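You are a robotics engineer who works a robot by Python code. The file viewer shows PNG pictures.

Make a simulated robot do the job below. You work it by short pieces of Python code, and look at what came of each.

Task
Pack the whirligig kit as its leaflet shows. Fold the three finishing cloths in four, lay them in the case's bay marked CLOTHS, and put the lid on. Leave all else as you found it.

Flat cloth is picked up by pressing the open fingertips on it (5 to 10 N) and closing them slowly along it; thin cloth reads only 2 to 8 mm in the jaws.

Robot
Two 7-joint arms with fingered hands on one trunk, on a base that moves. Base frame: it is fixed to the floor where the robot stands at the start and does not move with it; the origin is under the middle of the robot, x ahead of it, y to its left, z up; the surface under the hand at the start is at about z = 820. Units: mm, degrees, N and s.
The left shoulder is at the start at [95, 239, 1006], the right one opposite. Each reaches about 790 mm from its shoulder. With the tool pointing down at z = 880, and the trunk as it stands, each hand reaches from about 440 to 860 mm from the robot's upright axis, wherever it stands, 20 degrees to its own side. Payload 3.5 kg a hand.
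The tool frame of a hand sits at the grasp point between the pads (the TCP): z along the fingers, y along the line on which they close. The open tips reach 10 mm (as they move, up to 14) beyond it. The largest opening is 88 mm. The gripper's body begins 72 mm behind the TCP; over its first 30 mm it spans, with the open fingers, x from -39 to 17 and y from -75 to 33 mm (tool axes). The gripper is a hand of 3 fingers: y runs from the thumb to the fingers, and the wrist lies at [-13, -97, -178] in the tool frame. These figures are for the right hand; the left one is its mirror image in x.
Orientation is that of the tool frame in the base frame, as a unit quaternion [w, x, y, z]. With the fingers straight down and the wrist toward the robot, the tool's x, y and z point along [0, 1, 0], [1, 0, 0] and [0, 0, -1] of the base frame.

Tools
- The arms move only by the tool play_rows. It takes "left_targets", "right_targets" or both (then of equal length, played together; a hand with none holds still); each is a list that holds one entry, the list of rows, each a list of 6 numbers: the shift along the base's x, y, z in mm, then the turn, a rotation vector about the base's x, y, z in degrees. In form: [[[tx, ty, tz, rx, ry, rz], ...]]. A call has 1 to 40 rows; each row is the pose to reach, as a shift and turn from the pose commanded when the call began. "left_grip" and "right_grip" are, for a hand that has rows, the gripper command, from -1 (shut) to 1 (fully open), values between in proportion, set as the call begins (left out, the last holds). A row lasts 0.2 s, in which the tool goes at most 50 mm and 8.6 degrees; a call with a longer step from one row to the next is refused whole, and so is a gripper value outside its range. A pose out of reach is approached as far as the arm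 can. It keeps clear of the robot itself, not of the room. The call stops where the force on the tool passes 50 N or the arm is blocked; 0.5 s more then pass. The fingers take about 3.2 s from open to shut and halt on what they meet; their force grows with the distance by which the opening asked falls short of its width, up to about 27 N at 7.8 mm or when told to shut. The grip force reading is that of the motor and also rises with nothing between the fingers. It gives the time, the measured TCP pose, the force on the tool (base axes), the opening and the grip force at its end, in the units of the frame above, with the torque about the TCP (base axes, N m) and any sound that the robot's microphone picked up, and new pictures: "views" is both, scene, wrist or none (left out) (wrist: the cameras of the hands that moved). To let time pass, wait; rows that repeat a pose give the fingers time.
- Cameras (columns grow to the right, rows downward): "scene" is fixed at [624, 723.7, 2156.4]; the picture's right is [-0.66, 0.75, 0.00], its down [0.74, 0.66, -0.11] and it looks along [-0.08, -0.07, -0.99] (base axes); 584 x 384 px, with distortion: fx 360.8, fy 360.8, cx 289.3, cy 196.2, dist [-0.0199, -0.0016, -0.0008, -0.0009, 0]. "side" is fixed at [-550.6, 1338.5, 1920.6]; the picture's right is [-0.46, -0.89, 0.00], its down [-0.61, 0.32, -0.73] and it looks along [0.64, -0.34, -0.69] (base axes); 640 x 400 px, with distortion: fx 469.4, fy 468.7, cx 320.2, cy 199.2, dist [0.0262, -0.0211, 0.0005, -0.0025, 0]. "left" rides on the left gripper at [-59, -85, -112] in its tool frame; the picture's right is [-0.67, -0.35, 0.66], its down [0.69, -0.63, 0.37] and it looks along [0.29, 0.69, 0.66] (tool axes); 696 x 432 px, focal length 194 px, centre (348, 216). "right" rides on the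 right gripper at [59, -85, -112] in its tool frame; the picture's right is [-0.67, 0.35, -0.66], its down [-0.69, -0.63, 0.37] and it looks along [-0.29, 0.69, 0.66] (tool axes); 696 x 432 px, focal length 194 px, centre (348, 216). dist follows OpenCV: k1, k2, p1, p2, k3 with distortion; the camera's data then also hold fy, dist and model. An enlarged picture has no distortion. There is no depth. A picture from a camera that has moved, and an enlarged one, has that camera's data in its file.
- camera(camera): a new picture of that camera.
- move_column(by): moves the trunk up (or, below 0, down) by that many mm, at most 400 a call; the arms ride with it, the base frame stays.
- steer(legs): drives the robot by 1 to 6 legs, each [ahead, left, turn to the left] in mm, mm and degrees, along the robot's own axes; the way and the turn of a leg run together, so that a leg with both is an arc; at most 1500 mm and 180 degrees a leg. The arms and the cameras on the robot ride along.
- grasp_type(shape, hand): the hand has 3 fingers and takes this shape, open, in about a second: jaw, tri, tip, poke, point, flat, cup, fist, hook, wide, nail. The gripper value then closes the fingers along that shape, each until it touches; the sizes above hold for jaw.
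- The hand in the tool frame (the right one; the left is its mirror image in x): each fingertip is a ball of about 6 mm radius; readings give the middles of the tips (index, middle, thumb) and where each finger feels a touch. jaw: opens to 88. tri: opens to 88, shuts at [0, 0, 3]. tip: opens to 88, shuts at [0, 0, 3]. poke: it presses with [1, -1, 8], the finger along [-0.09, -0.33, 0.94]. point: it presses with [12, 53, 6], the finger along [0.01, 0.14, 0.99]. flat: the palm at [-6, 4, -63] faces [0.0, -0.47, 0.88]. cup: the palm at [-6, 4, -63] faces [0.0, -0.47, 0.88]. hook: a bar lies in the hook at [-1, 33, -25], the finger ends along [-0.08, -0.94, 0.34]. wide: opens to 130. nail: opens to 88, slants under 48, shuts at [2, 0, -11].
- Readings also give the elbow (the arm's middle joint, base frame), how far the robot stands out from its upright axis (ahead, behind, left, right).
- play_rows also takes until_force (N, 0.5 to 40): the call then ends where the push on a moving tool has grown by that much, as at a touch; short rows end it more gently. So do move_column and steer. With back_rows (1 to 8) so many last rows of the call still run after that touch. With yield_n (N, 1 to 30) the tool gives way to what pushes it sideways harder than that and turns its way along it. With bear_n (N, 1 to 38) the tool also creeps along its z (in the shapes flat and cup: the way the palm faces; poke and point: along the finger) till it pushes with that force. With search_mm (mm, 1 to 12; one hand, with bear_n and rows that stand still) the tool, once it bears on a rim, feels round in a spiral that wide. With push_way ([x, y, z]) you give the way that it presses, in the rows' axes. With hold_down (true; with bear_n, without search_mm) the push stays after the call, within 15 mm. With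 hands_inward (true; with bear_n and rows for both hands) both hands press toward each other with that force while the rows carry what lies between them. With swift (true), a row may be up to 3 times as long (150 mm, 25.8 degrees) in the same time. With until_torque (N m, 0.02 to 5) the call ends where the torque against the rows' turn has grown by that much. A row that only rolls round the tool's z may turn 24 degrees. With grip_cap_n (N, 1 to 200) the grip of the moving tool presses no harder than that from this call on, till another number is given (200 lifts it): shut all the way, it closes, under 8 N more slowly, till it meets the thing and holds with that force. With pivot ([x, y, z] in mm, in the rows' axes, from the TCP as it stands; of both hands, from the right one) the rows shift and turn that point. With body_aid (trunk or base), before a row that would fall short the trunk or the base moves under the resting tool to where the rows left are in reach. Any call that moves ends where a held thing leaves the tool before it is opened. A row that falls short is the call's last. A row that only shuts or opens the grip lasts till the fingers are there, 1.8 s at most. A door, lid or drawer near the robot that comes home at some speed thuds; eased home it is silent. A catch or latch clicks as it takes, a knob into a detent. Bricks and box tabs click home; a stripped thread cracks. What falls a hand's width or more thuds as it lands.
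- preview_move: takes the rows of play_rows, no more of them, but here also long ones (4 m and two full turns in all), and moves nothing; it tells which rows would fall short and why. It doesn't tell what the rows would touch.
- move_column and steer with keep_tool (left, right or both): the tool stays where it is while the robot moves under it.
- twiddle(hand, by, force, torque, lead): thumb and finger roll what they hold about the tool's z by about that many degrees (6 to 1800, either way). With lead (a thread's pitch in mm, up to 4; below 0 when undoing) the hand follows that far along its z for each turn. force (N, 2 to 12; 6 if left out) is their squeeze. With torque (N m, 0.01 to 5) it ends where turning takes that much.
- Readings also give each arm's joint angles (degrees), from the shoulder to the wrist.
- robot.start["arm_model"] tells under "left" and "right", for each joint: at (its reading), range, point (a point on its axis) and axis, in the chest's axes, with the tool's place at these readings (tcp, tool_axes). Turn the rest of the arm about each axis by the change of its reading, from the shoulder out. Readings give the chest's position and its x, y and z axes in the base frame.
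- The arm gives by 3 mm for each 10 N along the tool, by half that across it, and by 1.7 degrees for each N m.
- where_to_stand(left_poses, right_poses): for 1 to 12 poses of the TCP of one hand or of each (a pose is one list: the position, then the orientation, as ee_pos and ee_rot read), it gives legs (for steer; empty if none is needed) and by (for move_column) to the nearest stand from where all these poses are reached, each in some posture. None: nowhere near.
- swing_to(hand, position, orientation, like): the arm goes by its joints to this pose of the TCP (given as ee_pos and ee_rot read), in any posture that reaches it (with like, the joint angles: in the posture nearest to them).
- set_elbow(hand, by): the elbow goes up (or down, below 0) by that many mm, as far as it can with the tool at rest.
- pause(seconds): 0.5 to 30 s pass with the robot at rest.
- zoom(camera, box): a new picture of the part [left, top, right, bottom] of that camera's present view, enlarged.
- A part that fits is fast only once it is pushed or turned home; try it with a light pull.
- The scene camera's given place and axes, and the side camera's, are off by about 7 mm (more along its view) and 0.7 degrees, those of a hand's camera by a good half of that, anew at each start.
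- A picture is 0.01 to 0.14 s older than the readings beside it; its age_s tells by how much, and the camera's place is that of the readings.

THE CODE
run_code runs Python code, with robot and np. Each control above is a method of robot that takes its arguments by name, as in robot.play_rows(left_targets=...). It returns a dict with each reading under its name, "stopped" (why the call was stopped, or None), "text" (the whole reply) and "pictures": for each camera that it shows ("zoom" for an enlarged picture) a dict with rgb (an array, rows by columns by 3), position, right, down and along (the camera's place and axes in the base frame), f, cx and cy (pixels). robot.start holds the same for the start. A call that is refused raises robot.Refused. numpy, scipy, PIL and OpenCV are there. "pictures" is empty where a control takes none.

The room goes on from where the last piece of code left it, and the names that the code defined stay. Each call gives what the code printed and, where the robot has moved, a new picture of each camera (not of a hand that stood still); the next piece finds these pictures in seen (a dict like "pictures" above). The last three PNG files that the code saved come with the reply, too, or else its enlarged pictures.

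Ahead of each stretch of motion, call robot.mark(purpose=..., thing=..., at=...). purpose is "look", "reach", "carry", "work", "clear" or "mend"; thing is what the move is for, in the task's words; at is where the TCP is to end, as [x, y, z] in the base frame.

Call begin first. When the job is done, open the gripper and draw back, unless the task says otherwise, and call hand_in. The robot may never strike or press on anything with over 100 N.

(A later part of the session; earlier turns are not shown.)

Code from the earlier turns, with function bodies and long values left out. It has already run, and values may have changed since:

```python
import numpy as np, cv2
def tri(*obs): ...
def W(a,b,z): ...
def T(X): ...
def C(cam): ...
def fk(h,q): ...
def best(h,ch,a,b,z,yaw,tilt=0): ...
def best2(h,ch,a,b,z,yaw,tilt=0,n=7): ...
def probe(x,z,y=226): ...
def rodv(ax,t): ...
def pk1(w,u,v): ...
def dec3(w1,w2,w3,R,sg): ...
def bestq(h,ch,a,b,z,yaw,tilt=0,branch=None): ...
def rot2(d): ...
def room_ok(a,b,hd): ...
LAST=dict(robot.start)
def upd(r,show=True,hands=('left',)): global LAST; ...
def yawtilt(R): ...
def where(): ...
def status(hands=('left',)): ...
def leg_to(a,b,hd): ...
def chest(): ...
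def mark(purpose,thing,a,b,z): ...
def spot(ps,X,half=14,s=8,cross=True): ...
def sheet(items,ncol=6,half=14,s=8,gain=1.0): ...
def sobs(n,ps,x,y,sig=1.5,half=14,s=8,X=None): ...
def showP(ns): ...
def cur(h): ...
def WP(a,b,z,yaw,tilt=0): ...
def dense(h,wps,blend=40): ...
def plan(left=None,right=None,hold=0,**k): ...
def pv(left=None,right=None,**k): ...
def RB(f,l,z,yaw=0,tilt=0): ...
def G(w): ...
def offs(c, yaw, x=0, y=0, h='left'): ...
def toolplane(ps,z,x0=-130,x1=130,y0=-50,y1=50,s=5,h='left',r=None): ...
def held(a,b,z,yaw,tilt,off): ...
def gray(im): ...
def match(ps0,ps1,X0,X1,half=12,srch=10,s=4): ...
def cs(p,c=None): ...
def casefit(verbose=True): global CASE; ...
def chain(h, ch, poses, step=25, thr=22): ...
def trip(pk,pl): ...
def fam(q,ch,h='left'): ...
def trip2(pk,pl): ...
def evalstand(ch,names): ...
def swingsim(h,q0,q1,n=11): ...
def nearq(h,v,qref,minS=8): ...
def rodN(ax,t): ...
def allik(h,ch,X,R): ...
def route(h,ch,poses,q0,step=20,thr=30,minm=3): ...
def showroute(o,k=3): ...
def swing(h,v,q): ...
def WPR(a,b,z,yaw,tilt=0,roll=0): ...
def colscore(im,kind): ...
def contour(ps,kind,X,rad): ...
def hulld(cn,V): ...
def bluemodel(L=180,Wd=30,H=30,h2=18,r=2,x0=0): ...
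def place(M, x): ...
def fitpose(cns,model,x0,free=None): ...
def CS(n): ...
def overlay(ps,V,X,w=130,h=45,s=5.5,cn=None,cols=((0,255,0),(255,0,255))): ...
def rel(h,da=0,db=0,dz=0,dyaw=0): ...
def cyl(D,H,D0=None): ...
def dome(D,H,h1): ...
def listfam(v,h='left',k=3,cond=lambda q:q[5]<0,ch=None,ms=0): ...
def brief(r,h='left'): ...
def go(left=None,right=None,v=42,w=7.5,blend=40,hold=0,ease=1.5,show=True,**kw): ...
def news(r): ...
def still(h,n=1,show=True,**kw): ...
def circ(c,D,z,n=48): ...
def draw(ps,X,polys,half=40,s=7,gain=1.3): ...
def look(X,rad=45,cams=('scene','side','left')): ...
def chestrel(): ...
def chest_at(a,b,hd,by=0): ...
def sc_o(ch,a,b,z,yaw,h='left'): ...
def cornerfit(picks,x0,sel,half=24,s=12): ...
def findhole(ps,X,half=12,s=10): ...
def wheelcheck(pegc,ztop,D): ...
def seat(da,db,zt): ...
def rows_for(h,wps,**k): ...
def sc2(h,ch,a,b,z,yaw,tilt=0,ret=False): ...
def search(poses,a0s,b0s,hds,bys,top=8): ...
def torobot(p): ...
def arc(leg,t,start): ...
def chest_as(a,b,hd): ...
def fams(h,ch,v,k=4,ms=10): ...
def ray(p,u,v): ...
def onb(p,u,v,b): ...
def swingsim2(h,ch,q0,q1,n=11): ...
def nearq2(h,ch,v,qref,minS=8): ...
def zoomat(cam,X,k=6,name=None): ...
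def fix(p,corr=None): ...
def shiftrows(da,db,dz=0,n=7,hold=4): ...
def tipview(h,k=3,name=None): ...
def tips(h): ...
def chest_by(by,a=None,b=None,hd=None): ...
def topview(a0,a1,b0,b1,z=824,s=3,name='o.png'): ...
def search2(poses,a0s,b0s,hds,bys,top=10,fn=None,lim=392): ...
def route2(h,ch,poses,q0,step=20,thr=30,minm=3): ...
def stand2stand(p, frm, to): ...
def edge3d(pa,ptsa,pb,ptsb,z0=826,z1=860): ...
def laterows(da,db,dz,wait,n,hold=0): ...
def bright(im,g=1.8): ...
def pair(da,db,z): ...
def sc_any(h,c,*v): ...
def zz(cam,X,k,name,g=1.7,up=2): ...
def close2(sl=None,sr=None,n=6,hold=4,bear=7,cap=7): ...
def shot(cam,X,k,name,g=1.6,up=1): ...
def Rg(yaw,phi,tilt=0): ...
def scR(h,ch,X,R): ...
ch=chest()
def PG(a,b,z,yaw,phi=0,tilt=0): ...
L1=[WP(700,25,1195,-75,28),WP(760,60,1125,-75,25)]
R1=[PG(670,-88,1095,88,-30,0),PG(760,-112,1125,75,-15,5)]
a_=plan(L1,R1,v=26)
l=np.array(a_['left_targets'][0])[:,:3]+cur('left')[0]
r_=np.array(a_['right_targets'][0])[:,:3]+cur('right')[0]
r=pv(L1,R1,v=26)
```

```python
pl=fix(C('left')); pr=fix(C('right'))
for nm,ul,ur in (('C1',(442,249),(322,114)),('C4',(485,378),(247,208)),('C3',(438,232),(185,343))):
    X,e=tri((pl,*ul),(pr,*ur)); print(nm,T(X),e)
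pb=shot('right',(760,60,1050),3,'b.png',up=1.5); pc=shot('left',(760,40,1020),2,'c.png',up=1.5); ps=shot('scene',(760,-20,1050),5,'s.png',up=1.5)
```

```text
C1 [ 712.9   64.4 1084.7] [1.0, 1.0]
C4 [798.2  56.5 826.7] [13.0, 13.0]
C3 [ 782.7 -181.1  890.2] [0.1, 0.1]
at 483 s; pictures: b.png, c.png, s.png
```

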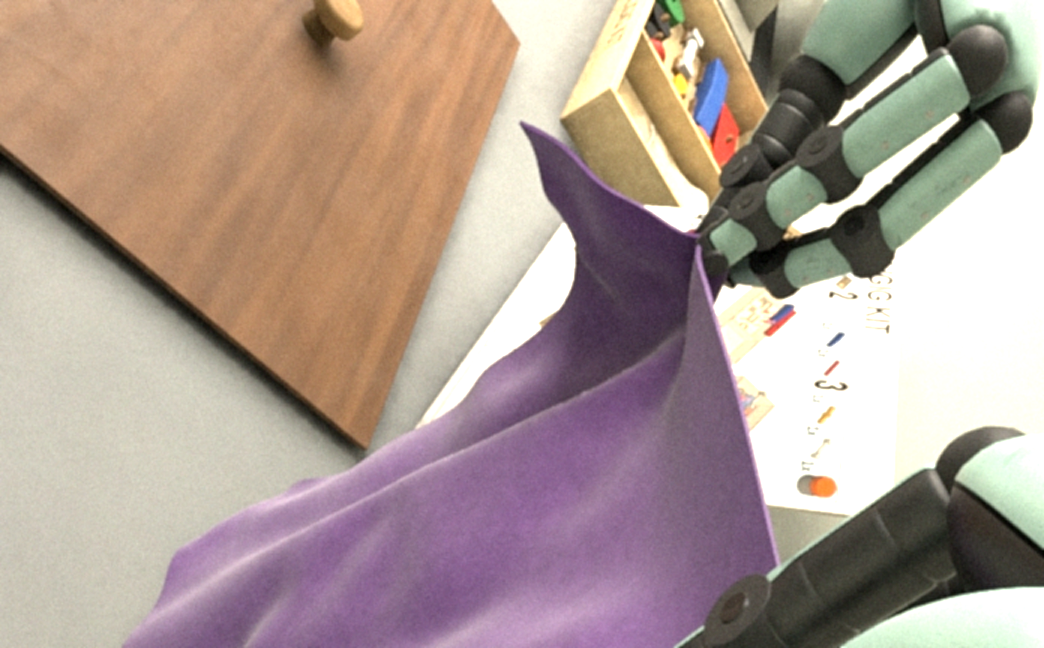

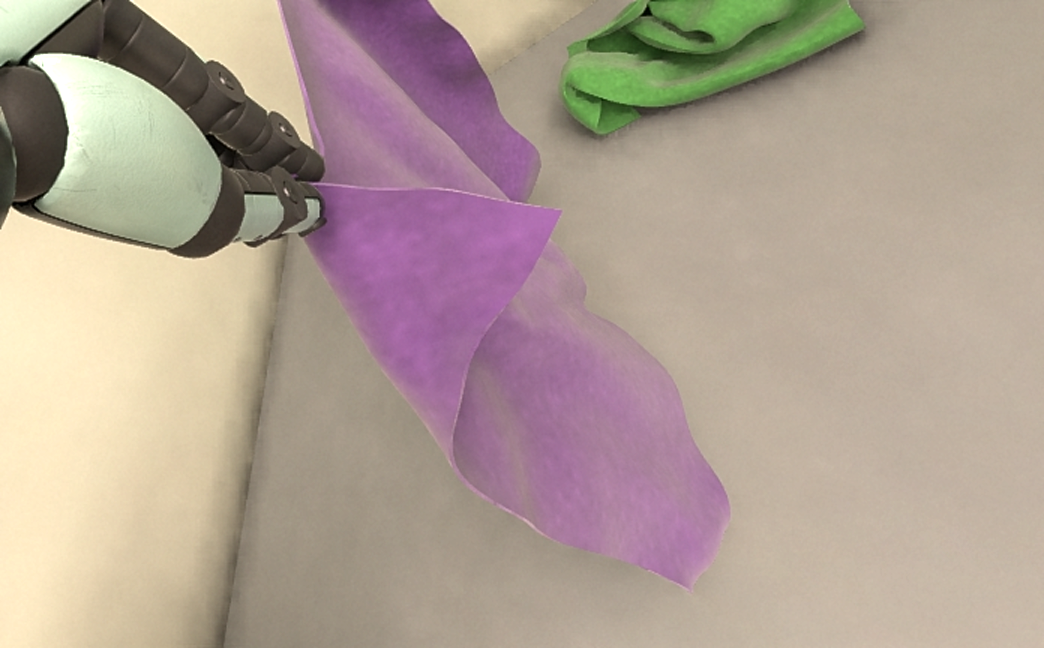

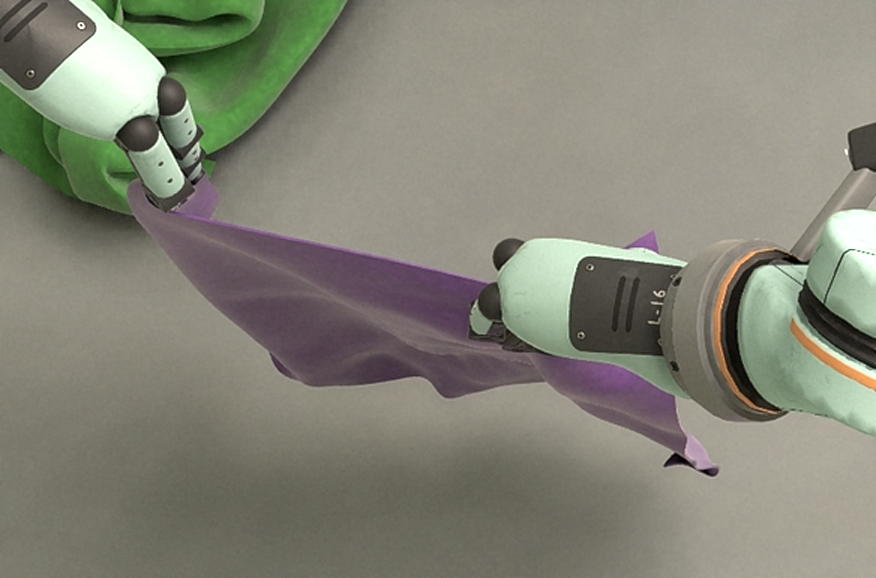

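```python
L1=[WP(745,53,1100,-80,20),WP(660,52,1050,-95,10),WP(560,51,945,-115,0),WP(456,50,848,-125,-5)]
R1=[PG(745,-108,1098,76,-15,5),PG(660,-107,1045,78,-15,5),PG(560,-106,942,82,-12,6),PG(466,-106,843,85,-10,8)]
print(scR('left',ch,(456,50,848),Rg(-125,0,-5)),scR('left',ch,(560,51,945),Rg(-115,0,0)),scR('left',ch,(660,52,1050),Rg(-95,0,10)))
a_=plan(L1,R1,v=22); l=np.array(a_['left_targets'][0])[:,:3]+cur('left')[0]; r_=np.array(a_['right_targets'][0])[:,:3]+cur('right')[0]
print(np.linalg.norm(l-r_,axis=1).round())
r=pv(L1,R1,v=22)
```

```text
(50, array([ 89.,  27., -86., 103., 114., -58., -19.]), array([ 526.,  388., 1099.])) (44, array([ 76.,  22., -48.,  88., 120., -96., -10.]), array([ 511.,  389., 1040.])) (45, array([ 83.,  22., -34.,  73., 118., -95.,  -4.]), array([ 523.,  379., 1083.]))
[168. 162. 161. 160. 160. 159. 159. 159. 158. 158. 158. 158. 157. 157. 157. 157. 157. 157. 156. 156. 156.]
21 rows: every row is in reach
at 483 s; pictures: scene, side
```

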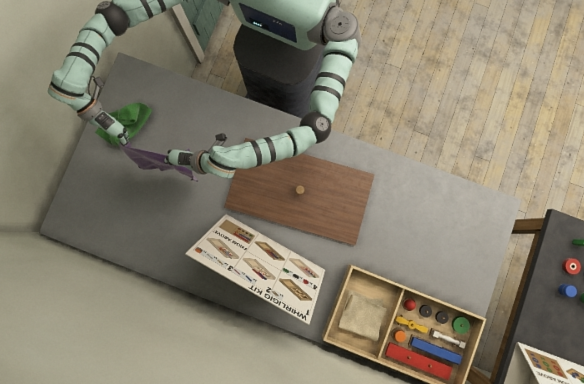

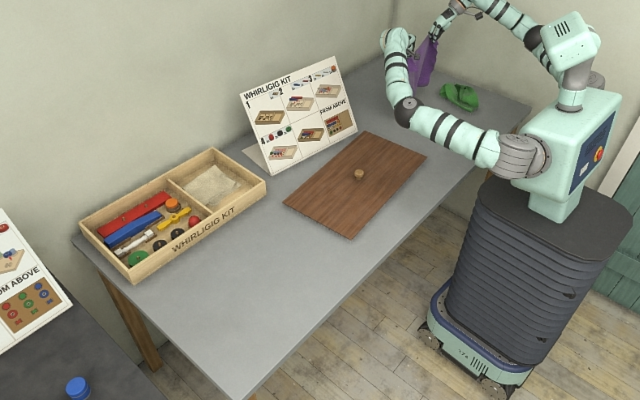

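```python
L1[-1]=WP(480,50,872,-124,-5); R1[-1]=PG(488,-106,866,84,-10,8)
mark('carry','purple finishing cloth',484,-28,869)
go(L1,R1,v=22,hold=1); print(LAST['right_fingertips'],LAST['left_fingertips'])
topview(400,820,-220,220,s=2.2)
pc=shot('left',(490,70,850),2,'c.png',up=1.5); pb=shot('right',(490,-100,850),2,'b.png',up=1.5)
```

```text
t 487.4 stopped: None base [132.1 159.9  -3.5] chest z 1130.1
  left [479.4  50.6 871.8] yaw/tilt/roll (np.float64(-123.8), -5.0, -0.3) F [ 1.3 -4.6 -0.9] w 0.0 gf 7.4 q [ 83  26 -73 100 115 -74 -15] elbow [ 519.  399. 1068.]
  right [ 488.9 -107.   865.1] yaw/tilt/roll (np.float64(83.7), 7.9, -10.0) F [-2.1  4.2 -1.4] w 0.0 gf 6.7 q [ 22  87 -30 126 124 -47 -53] elbow [ 227. -383. 1103.]
[[6.0, 5.6, 4.0], [-9.7, 1.2, 5.1], [1.1, -3.8, 3.7]] [[-5.2, 6.6, 6.1], [8.8, -0.5, 2.2], [-0.4, -2.9, 1.4]]
at 487 s; pictures: scene, right, left, side, o.png, c.png, b.png
```

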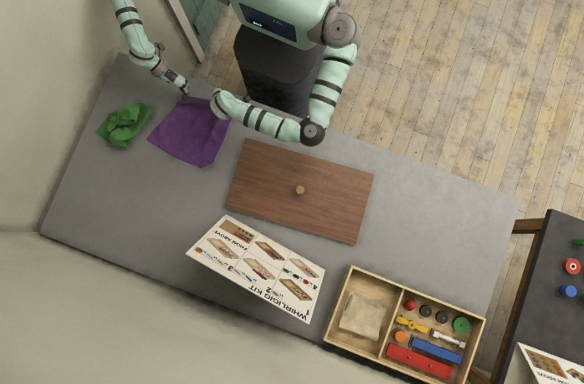

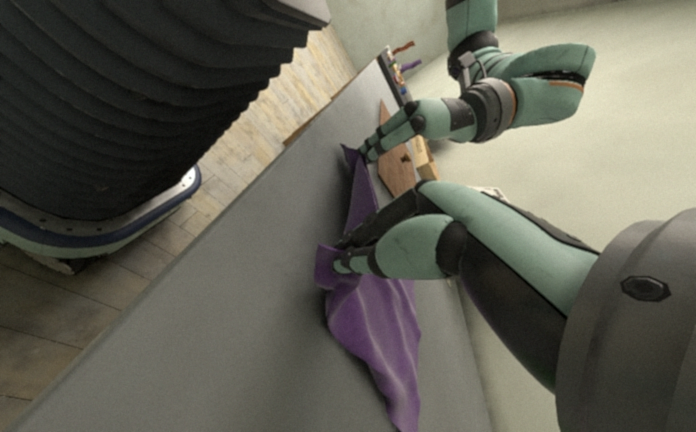

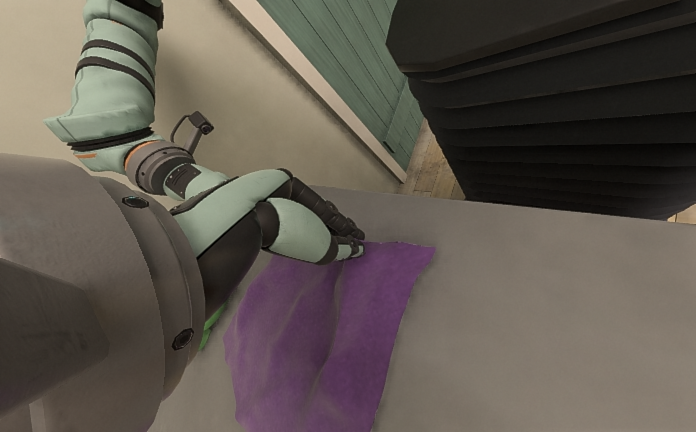

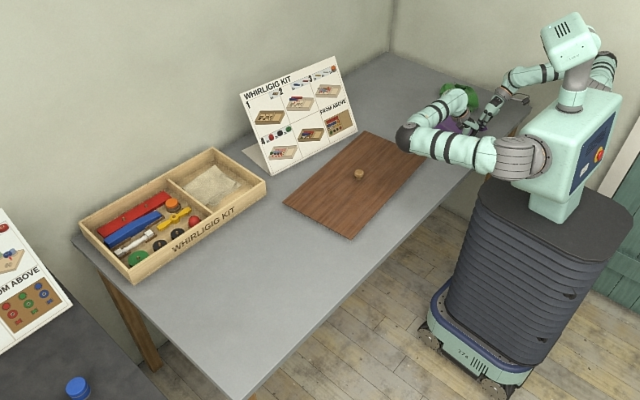

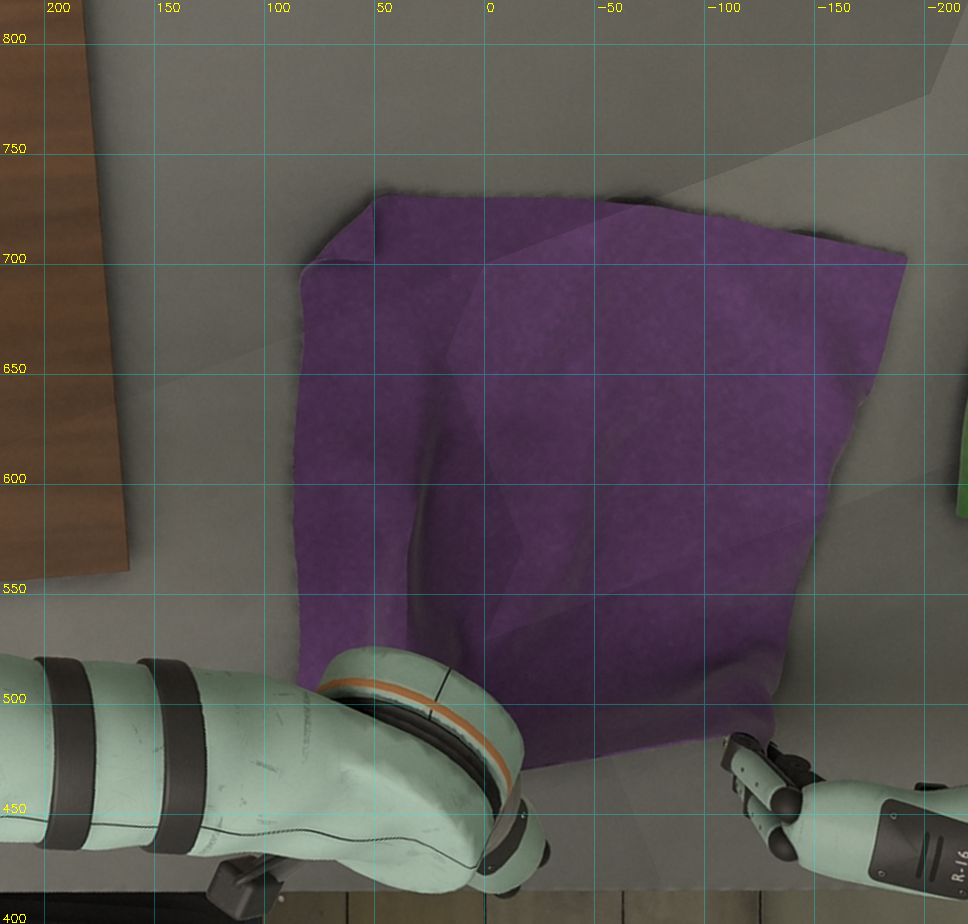

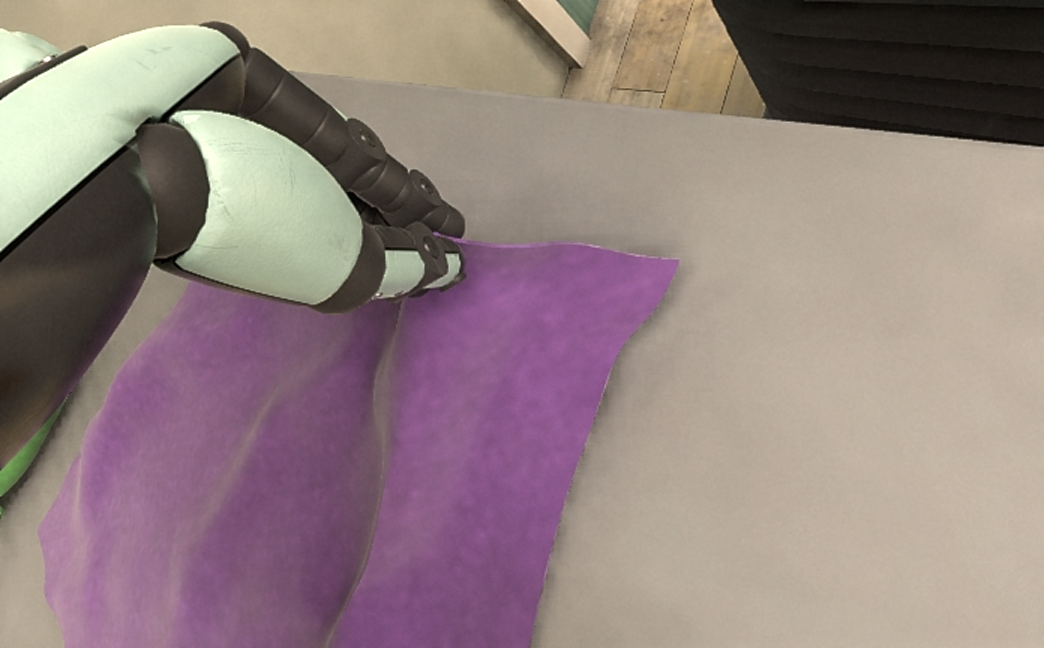

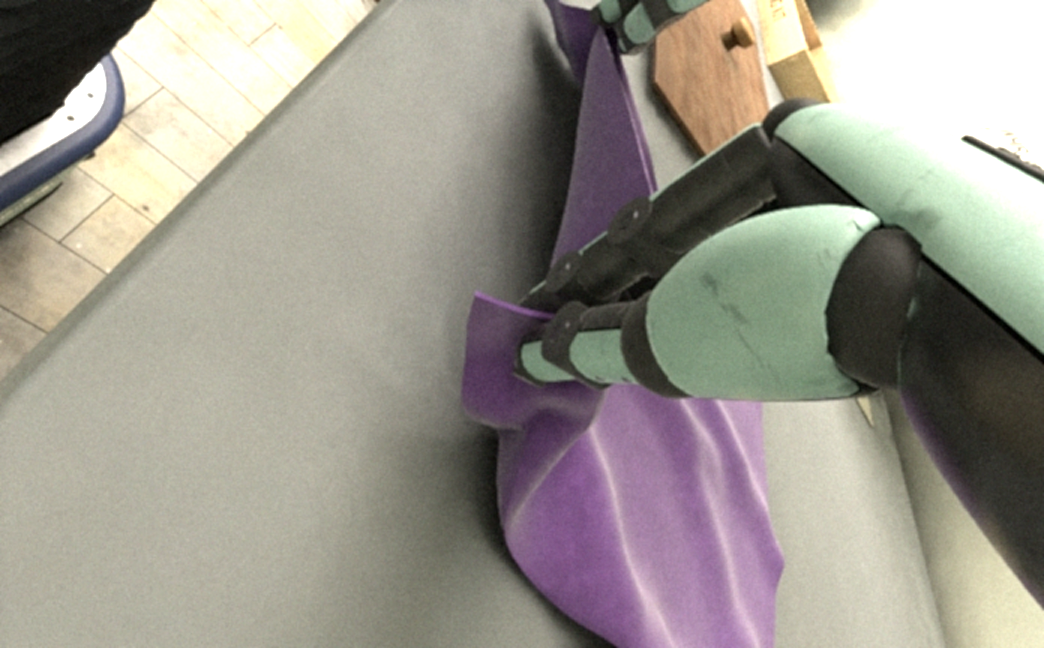

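```python
mark('carry','purple finishing cloth',465,-28,840)
go([WP(464,50,842,-124,-3)],[PG(470,-107,839,82,-10,5)],v=14,show=False)
mark('clear','purple finishing cloth',465,-28,900)
r=robot.play_rows(left_targets=laterows(0,0,22,3,4),right_targets=laterows(-4,0,22,3,4),left_grip=G(42),right_grip=G(42)); upd(r,True,['left','right'])
topview(400,820,-220,220,s=2.2)
pc=shot('left',(490,70,830),2,'c.png',up=1.5); pb=shot('right',(490,-100,830),2,'b.png',up=1.5)
```

```text
t 491.6 stopped: None base [132.1 159.9  -3.5] chest z 1130.1
  left [464.1  50.6 863.5] yaw/tilt/roll (np.float64(-123.9), -3.4, 0.1) F [ 1.1 -1.9 -1.5] w 43.1 gf 0.0 q [ 81  27 -73 103 112 -72 -14] elbow [ 517.  404. 1057.]
  right [ 465.7 -107.3  861.6] yaw/tilt/roll (np.float64(82.0), 5.4, -10.1) F [-0.6 -0.6 -1.6] w 39.8 gf 0.2 q [ 18  92 -30 131 118 -42 -48] elbow [ 216. -385. 1124.]
at 492 s; pictures: scene, right, left, side, o.png, c.png, b.png
```

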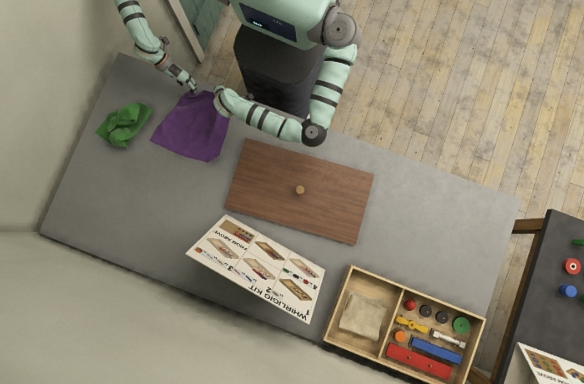

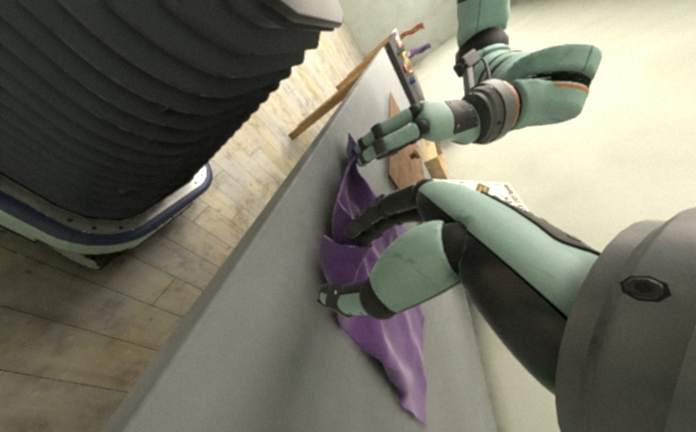

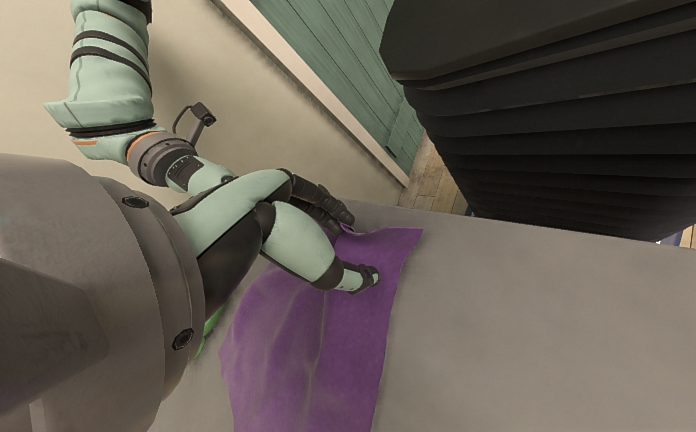

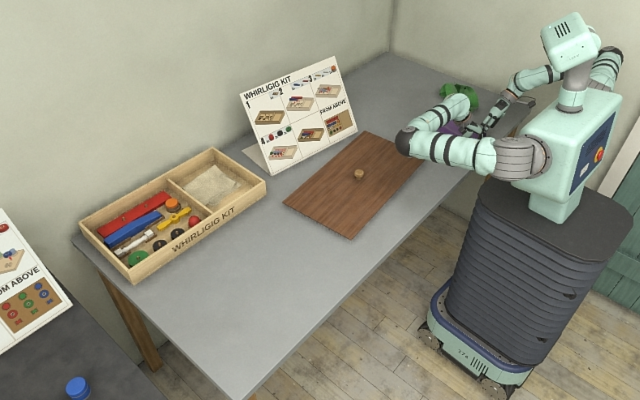

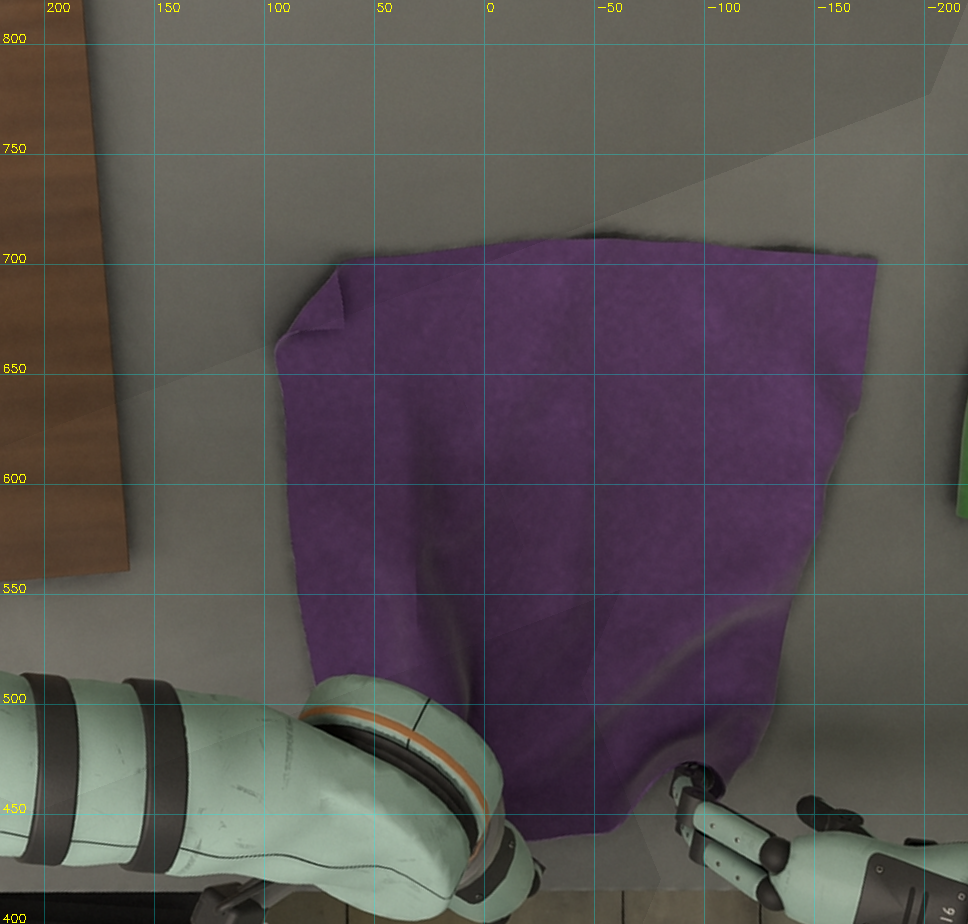

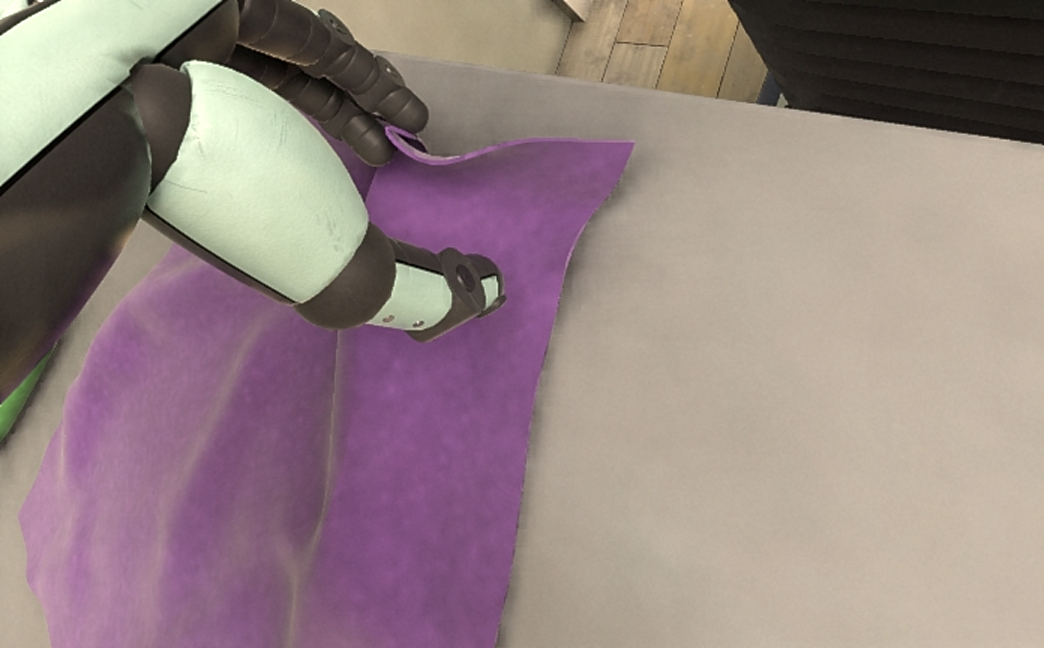

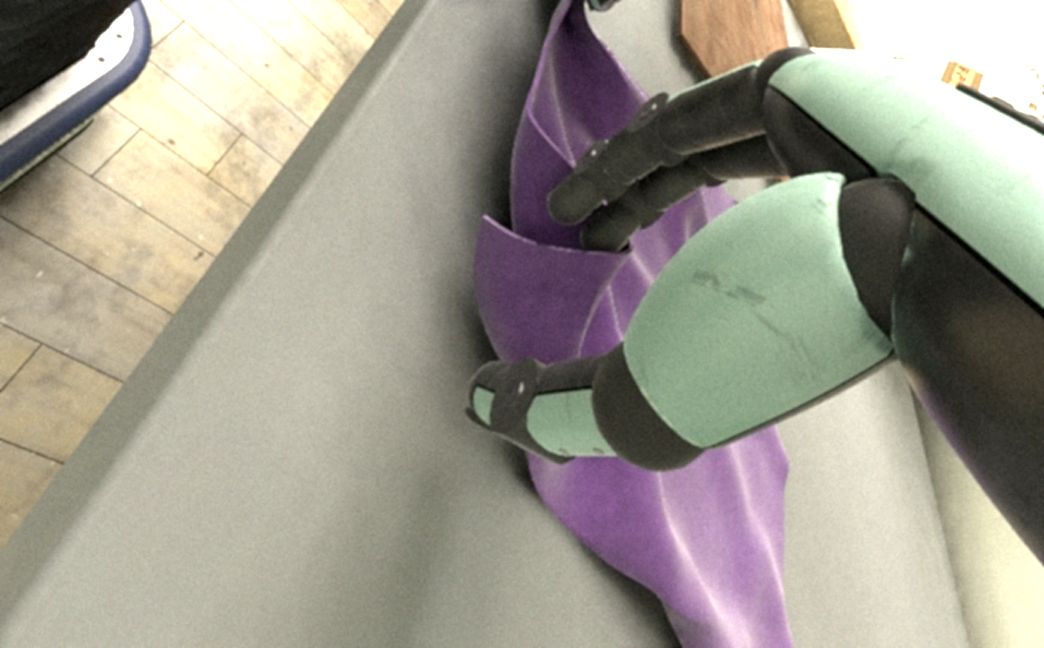

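```python
print(LAST['left_fingertips'],tips('left'),tips('right')); print([k for k in LAST if 'left' in k]); print(LAST.get('left_touch'), LAST['text'][:1500])
tl=tips('left')
pc=shot('left',tl[:2].mean(0),6,'c.png',up=1.5); pb=shot('right',tl[:2].mean(0),6,'b.png',up=1.5); pb2=shot('right',(470,-90,845),4,'b2.png',up=1.5)
```

```text
[[-5.3, 27.3, 2.9], [9.4, 27.5, 2.6], [0.0, -28.3, 2.6]] [[444.7  31.1 859. ]
 [456.7  22.7 859.3]
 [480.   74.2 862.6]] [[ 464.9  -79.4  860.2]
 [ 478.   -82.   862.1]
 [ 462.2 -135.5  856.3]]
['left_ee_pos', 'left_ee_rot', 'left_force', 'left_ft_torque', 'left_grip_width', 'left_grip_force', 'left_shape', 'left_fingertips', 'left_joint angles', 'left_elbow', 'trunk travel left (down, up)', "left joints allow a turn about the tool's z of", 'left_touch', 'left_mean force', 'stopped in row 8 (left hand)', 'the left forearm leant on something, up to 33 N', 'left hand out of reach, approached as far as the arm can', 'stopped in row 5 (left hand)']
[[-8.0, 19.3, 11.1], None, None] time: 491.6
left_ee_pos: [414.8, 214.3, 863.5]
left_ee_rot: [-0.029, 0.993, -0.111, 0.004]
left_force: [1.7, -1.4, -1.5]
left_ft_torque: [-0.02, 0.22, -0.03]
left_grip_width: 43.1
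left_grip_force: 0.0
left_shape: jaw
left_fingertips: [[-5.3, 27.3, 2.9], [9.4, 27.5, 2.6], [0.0, -28.3, 2.6]]
left_joint angles: [80.6, 26.6, -73.2, 103.2, 111.9, -71.5, -13.7]
left_elbow: [337.0, 563.0, 1057.0]
right_ee_pos: [473.1, 67.5, 861.6]
right_ee_rot: [0.082, -0.109, 0.989, 0.057]
right_force: [-0.3, -0.8, -1.6]
right_ft_torque: [0.26, 0.04, 0.0]
right_grip_width: 39.8
right_grip_force: 0.2
right_shape: jaw
right_fingertips: [[5.3, 27.3, 3.1], [-8.2, 26.7, 3.5], [0.0, -28.7, 2.6]]
right_joint angles: [18.3, 91.9, -30.1, 131.3, 117.5, -41.7, -48.4]
right_elbow: [340.0, -282.0, 1124.0]
left joints allow a turn about the tool's z of: [230.0, -120.0]
right joints allow a turn about the tool's z of: [20.0, -190.0]
trunk travel left (down, up): [-208.0, 247.0]
robot x, y, heading: [65.7, 196.7, 17.6]
stands out: [450.0, 260.0, 320.0, 610.0]
chest position: [86.6, 200.6, 1130.1]
chest axes: [[0.9405, 0.298, -0.1635], [-0.3018, 0.9534, 0.0014], [0.1562, 0.0481, 0.9865]]
stops so far: 1
at 492 s; pictures: c.png, b.png, b2.png
```

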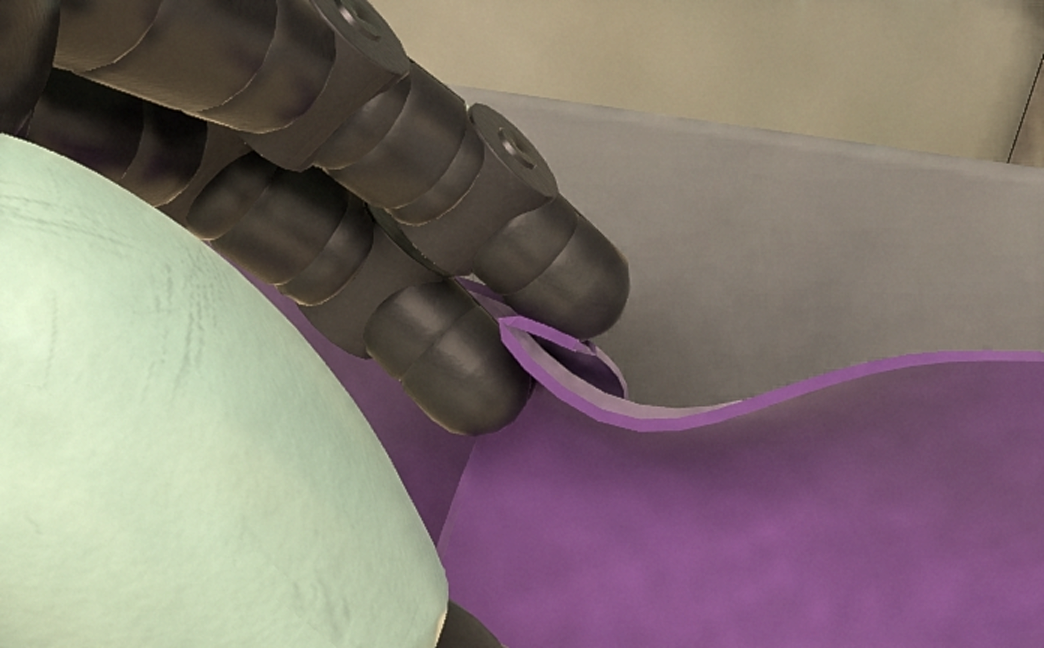

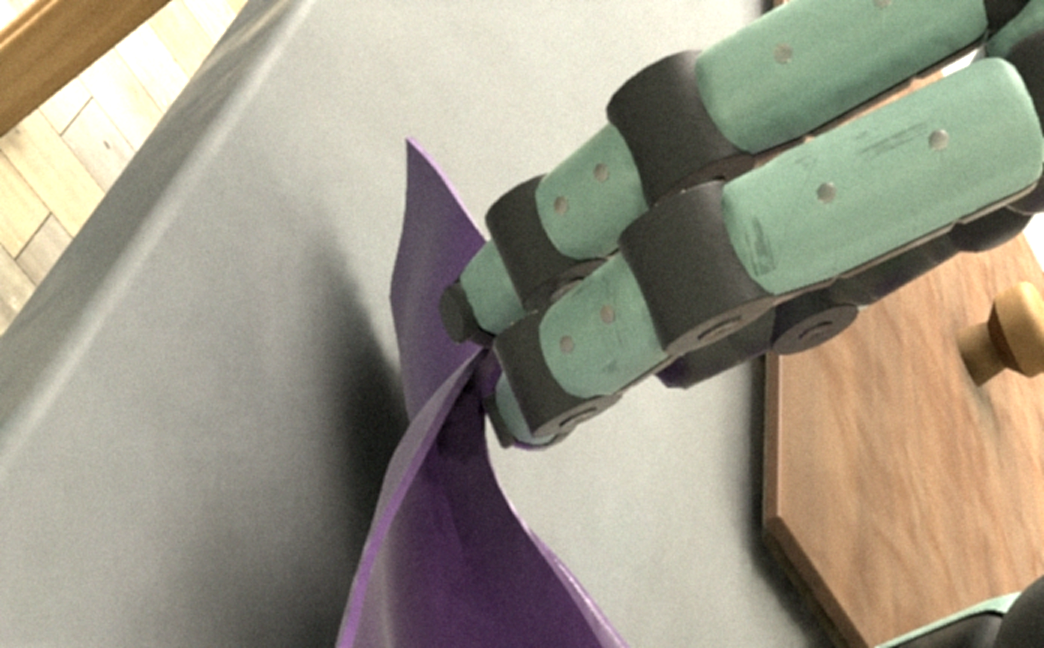

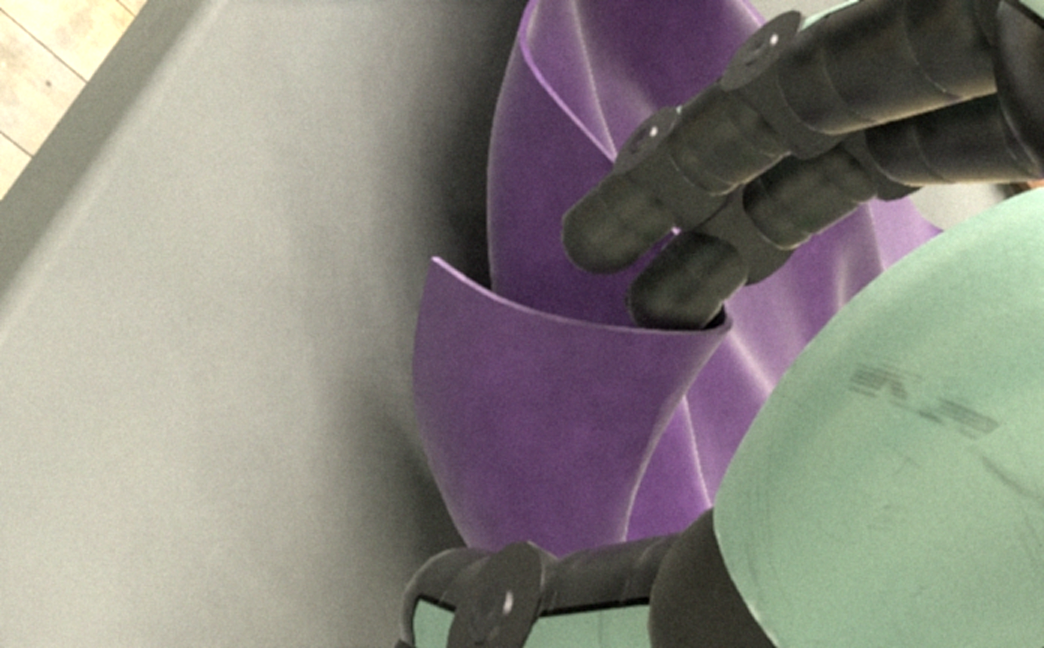

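```python
R1=[PG(455,-122,885,82,-8,5),PG(480,-125,915,82,-5,3)]
mark('clear','purple finishing cloth',480,-125,915)
go(None,R1,v=30,show=False)
L1=[WP(450,68,848,-122,-2),WP(444,80,837,-120,0)]
R1=[WP(600,-75,910,85),WP(688,-42,872,88)]
r=pv(L1,R1,v=32)
if 'every row' in r['text']:
    mark('work','purple finishing cloth',444,80,837)
    go(L1,R1,v=32)
topview(400,820,-220,220,s=2.2)
pc=shot('left',(450,40,830),2,'c.png',up=1.5); pb=shot('right',(500,-60,830),1.5,'b.png',up=1.5)
```

```text
9 rows: every row is in reach
t 495.1 stopped: None base [132.1 159.9  -3.5] chest z 1130.1
  left [443.6  80.3 836.7] yaw/tilt/roll (np.float64(-119.8), -0.1, -0.4) F [ 1.4 -0.9 -0.6] w 43.1 gf 0.0 q [ 73  32 -74 112 104 -66 -11] elbow [ 503.  446. 1031.]
  right [687.8 -42.1 871.7] yaw/tilt/roll (np.float64(88.2), -0.1, 0.2) F [-1.3  1.1  0.1] w 40.0 gf 0.1 q [ 67  48 -48  72 129 -89 -37] elbow [ 431. -251. 1048.]
at 495 s; pictures: scene, right, left, side, o.png, c.png, b.png
```

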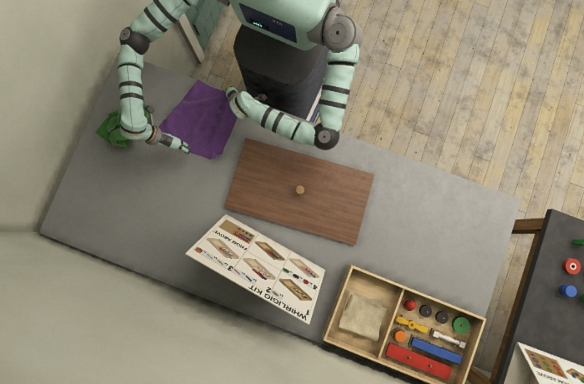

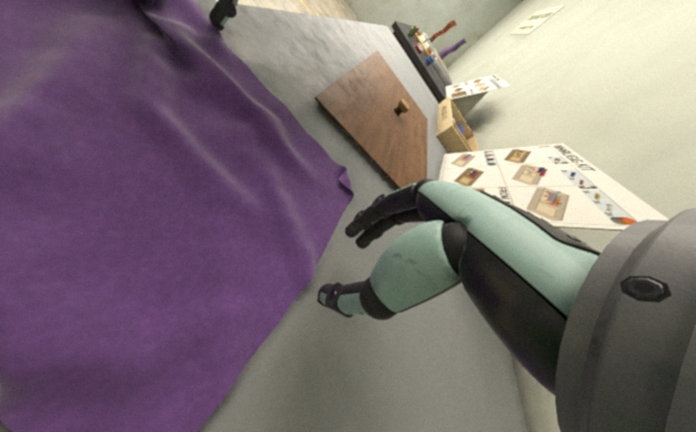

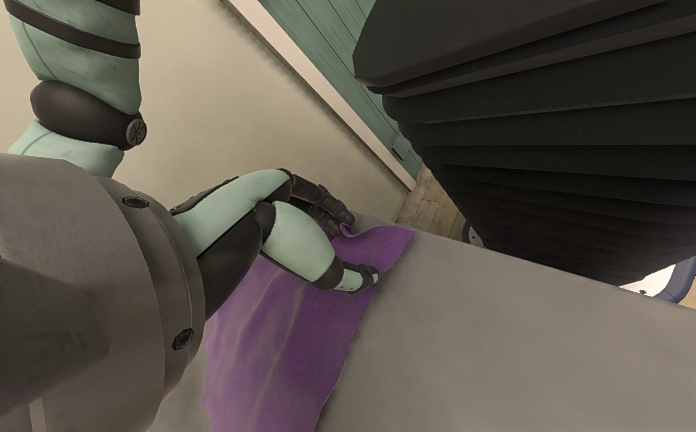

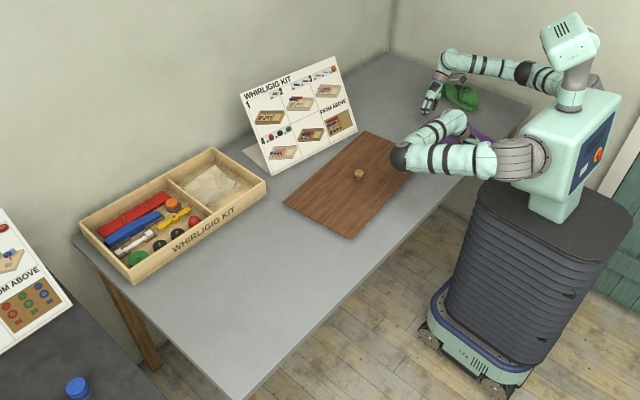

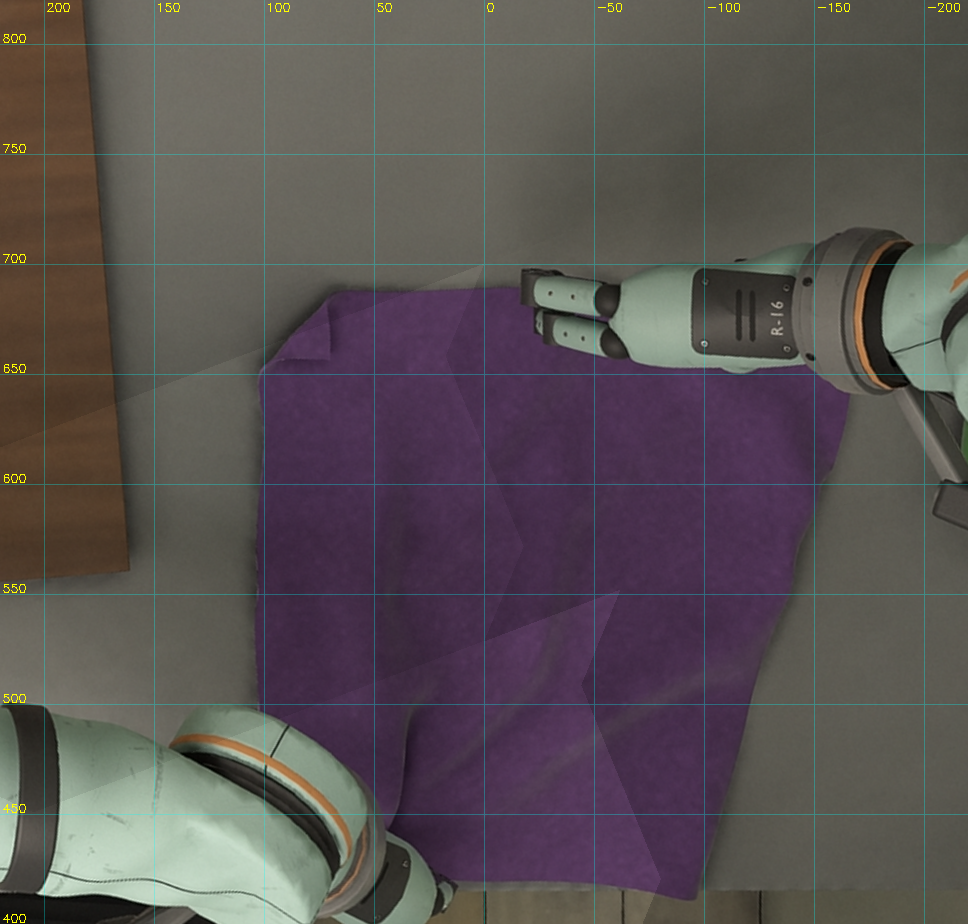

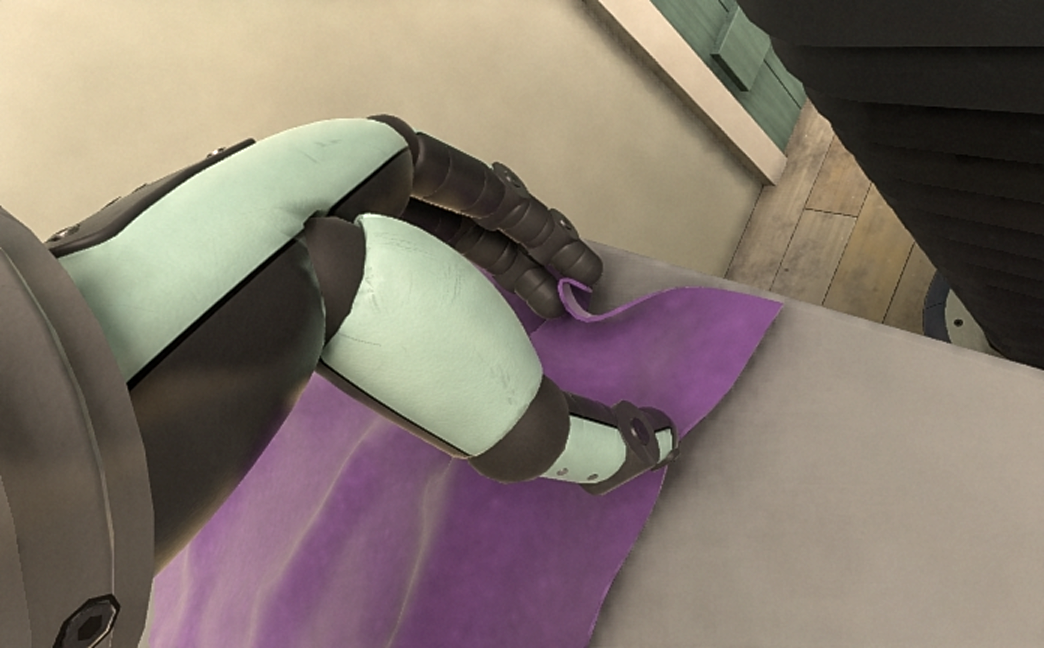

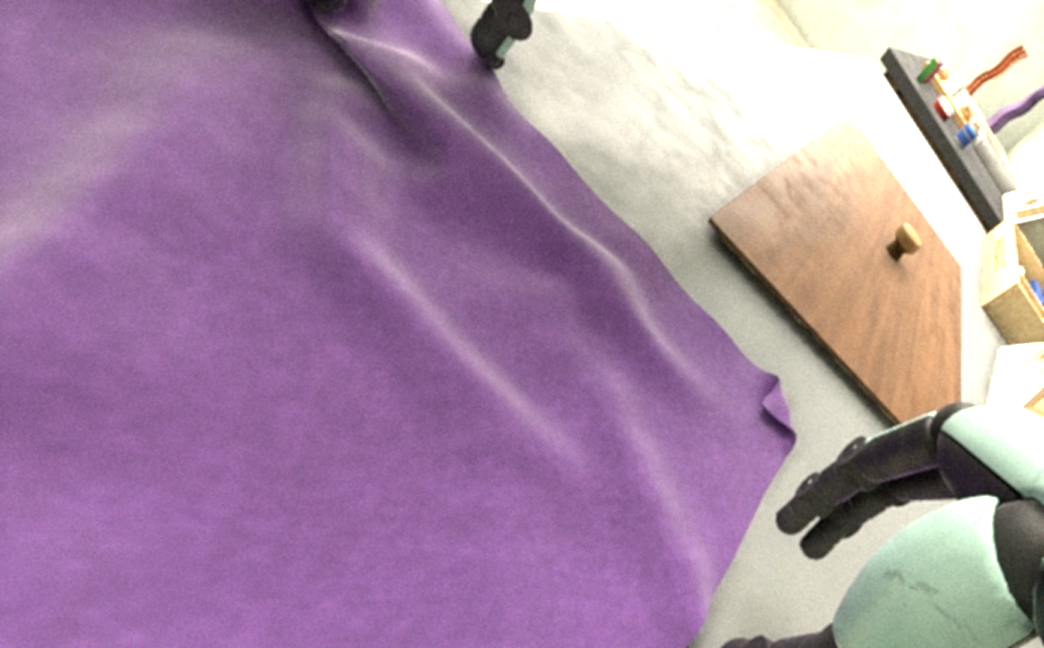

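```python
R1=[WP(470,-72,868,84),WP(447,-72,850,82),WP(447,-72,832,82)]
r=pv(None,R1,v=40,blend=20)
print(scR('right',ch,(447,-72,832),Rg(82)),scR('right',ch,(447,-140,832),Rg(82)))
if 'every row' in r['text']:
    mark('mend','purple finishing cloth',447,-72,830)
    go(None,R1,v=40,blend=20)
    pb=shot('right',(440,-20,830),2,'b.png',up=1.5)
```

```text
9 rows: every row is in reach
Traceback (most recent call last):
  File "code220", line 3, in <module>
    print(scR('right',ch,(447,-72,832),Rg(82)),scR('right',ch,(447,-140,832),Rg(82)))
                                       ~~^^^^
TypeError: Rg() missing 1 required positional argument: 'phi'
at 495 s; pictures: scene, side
```

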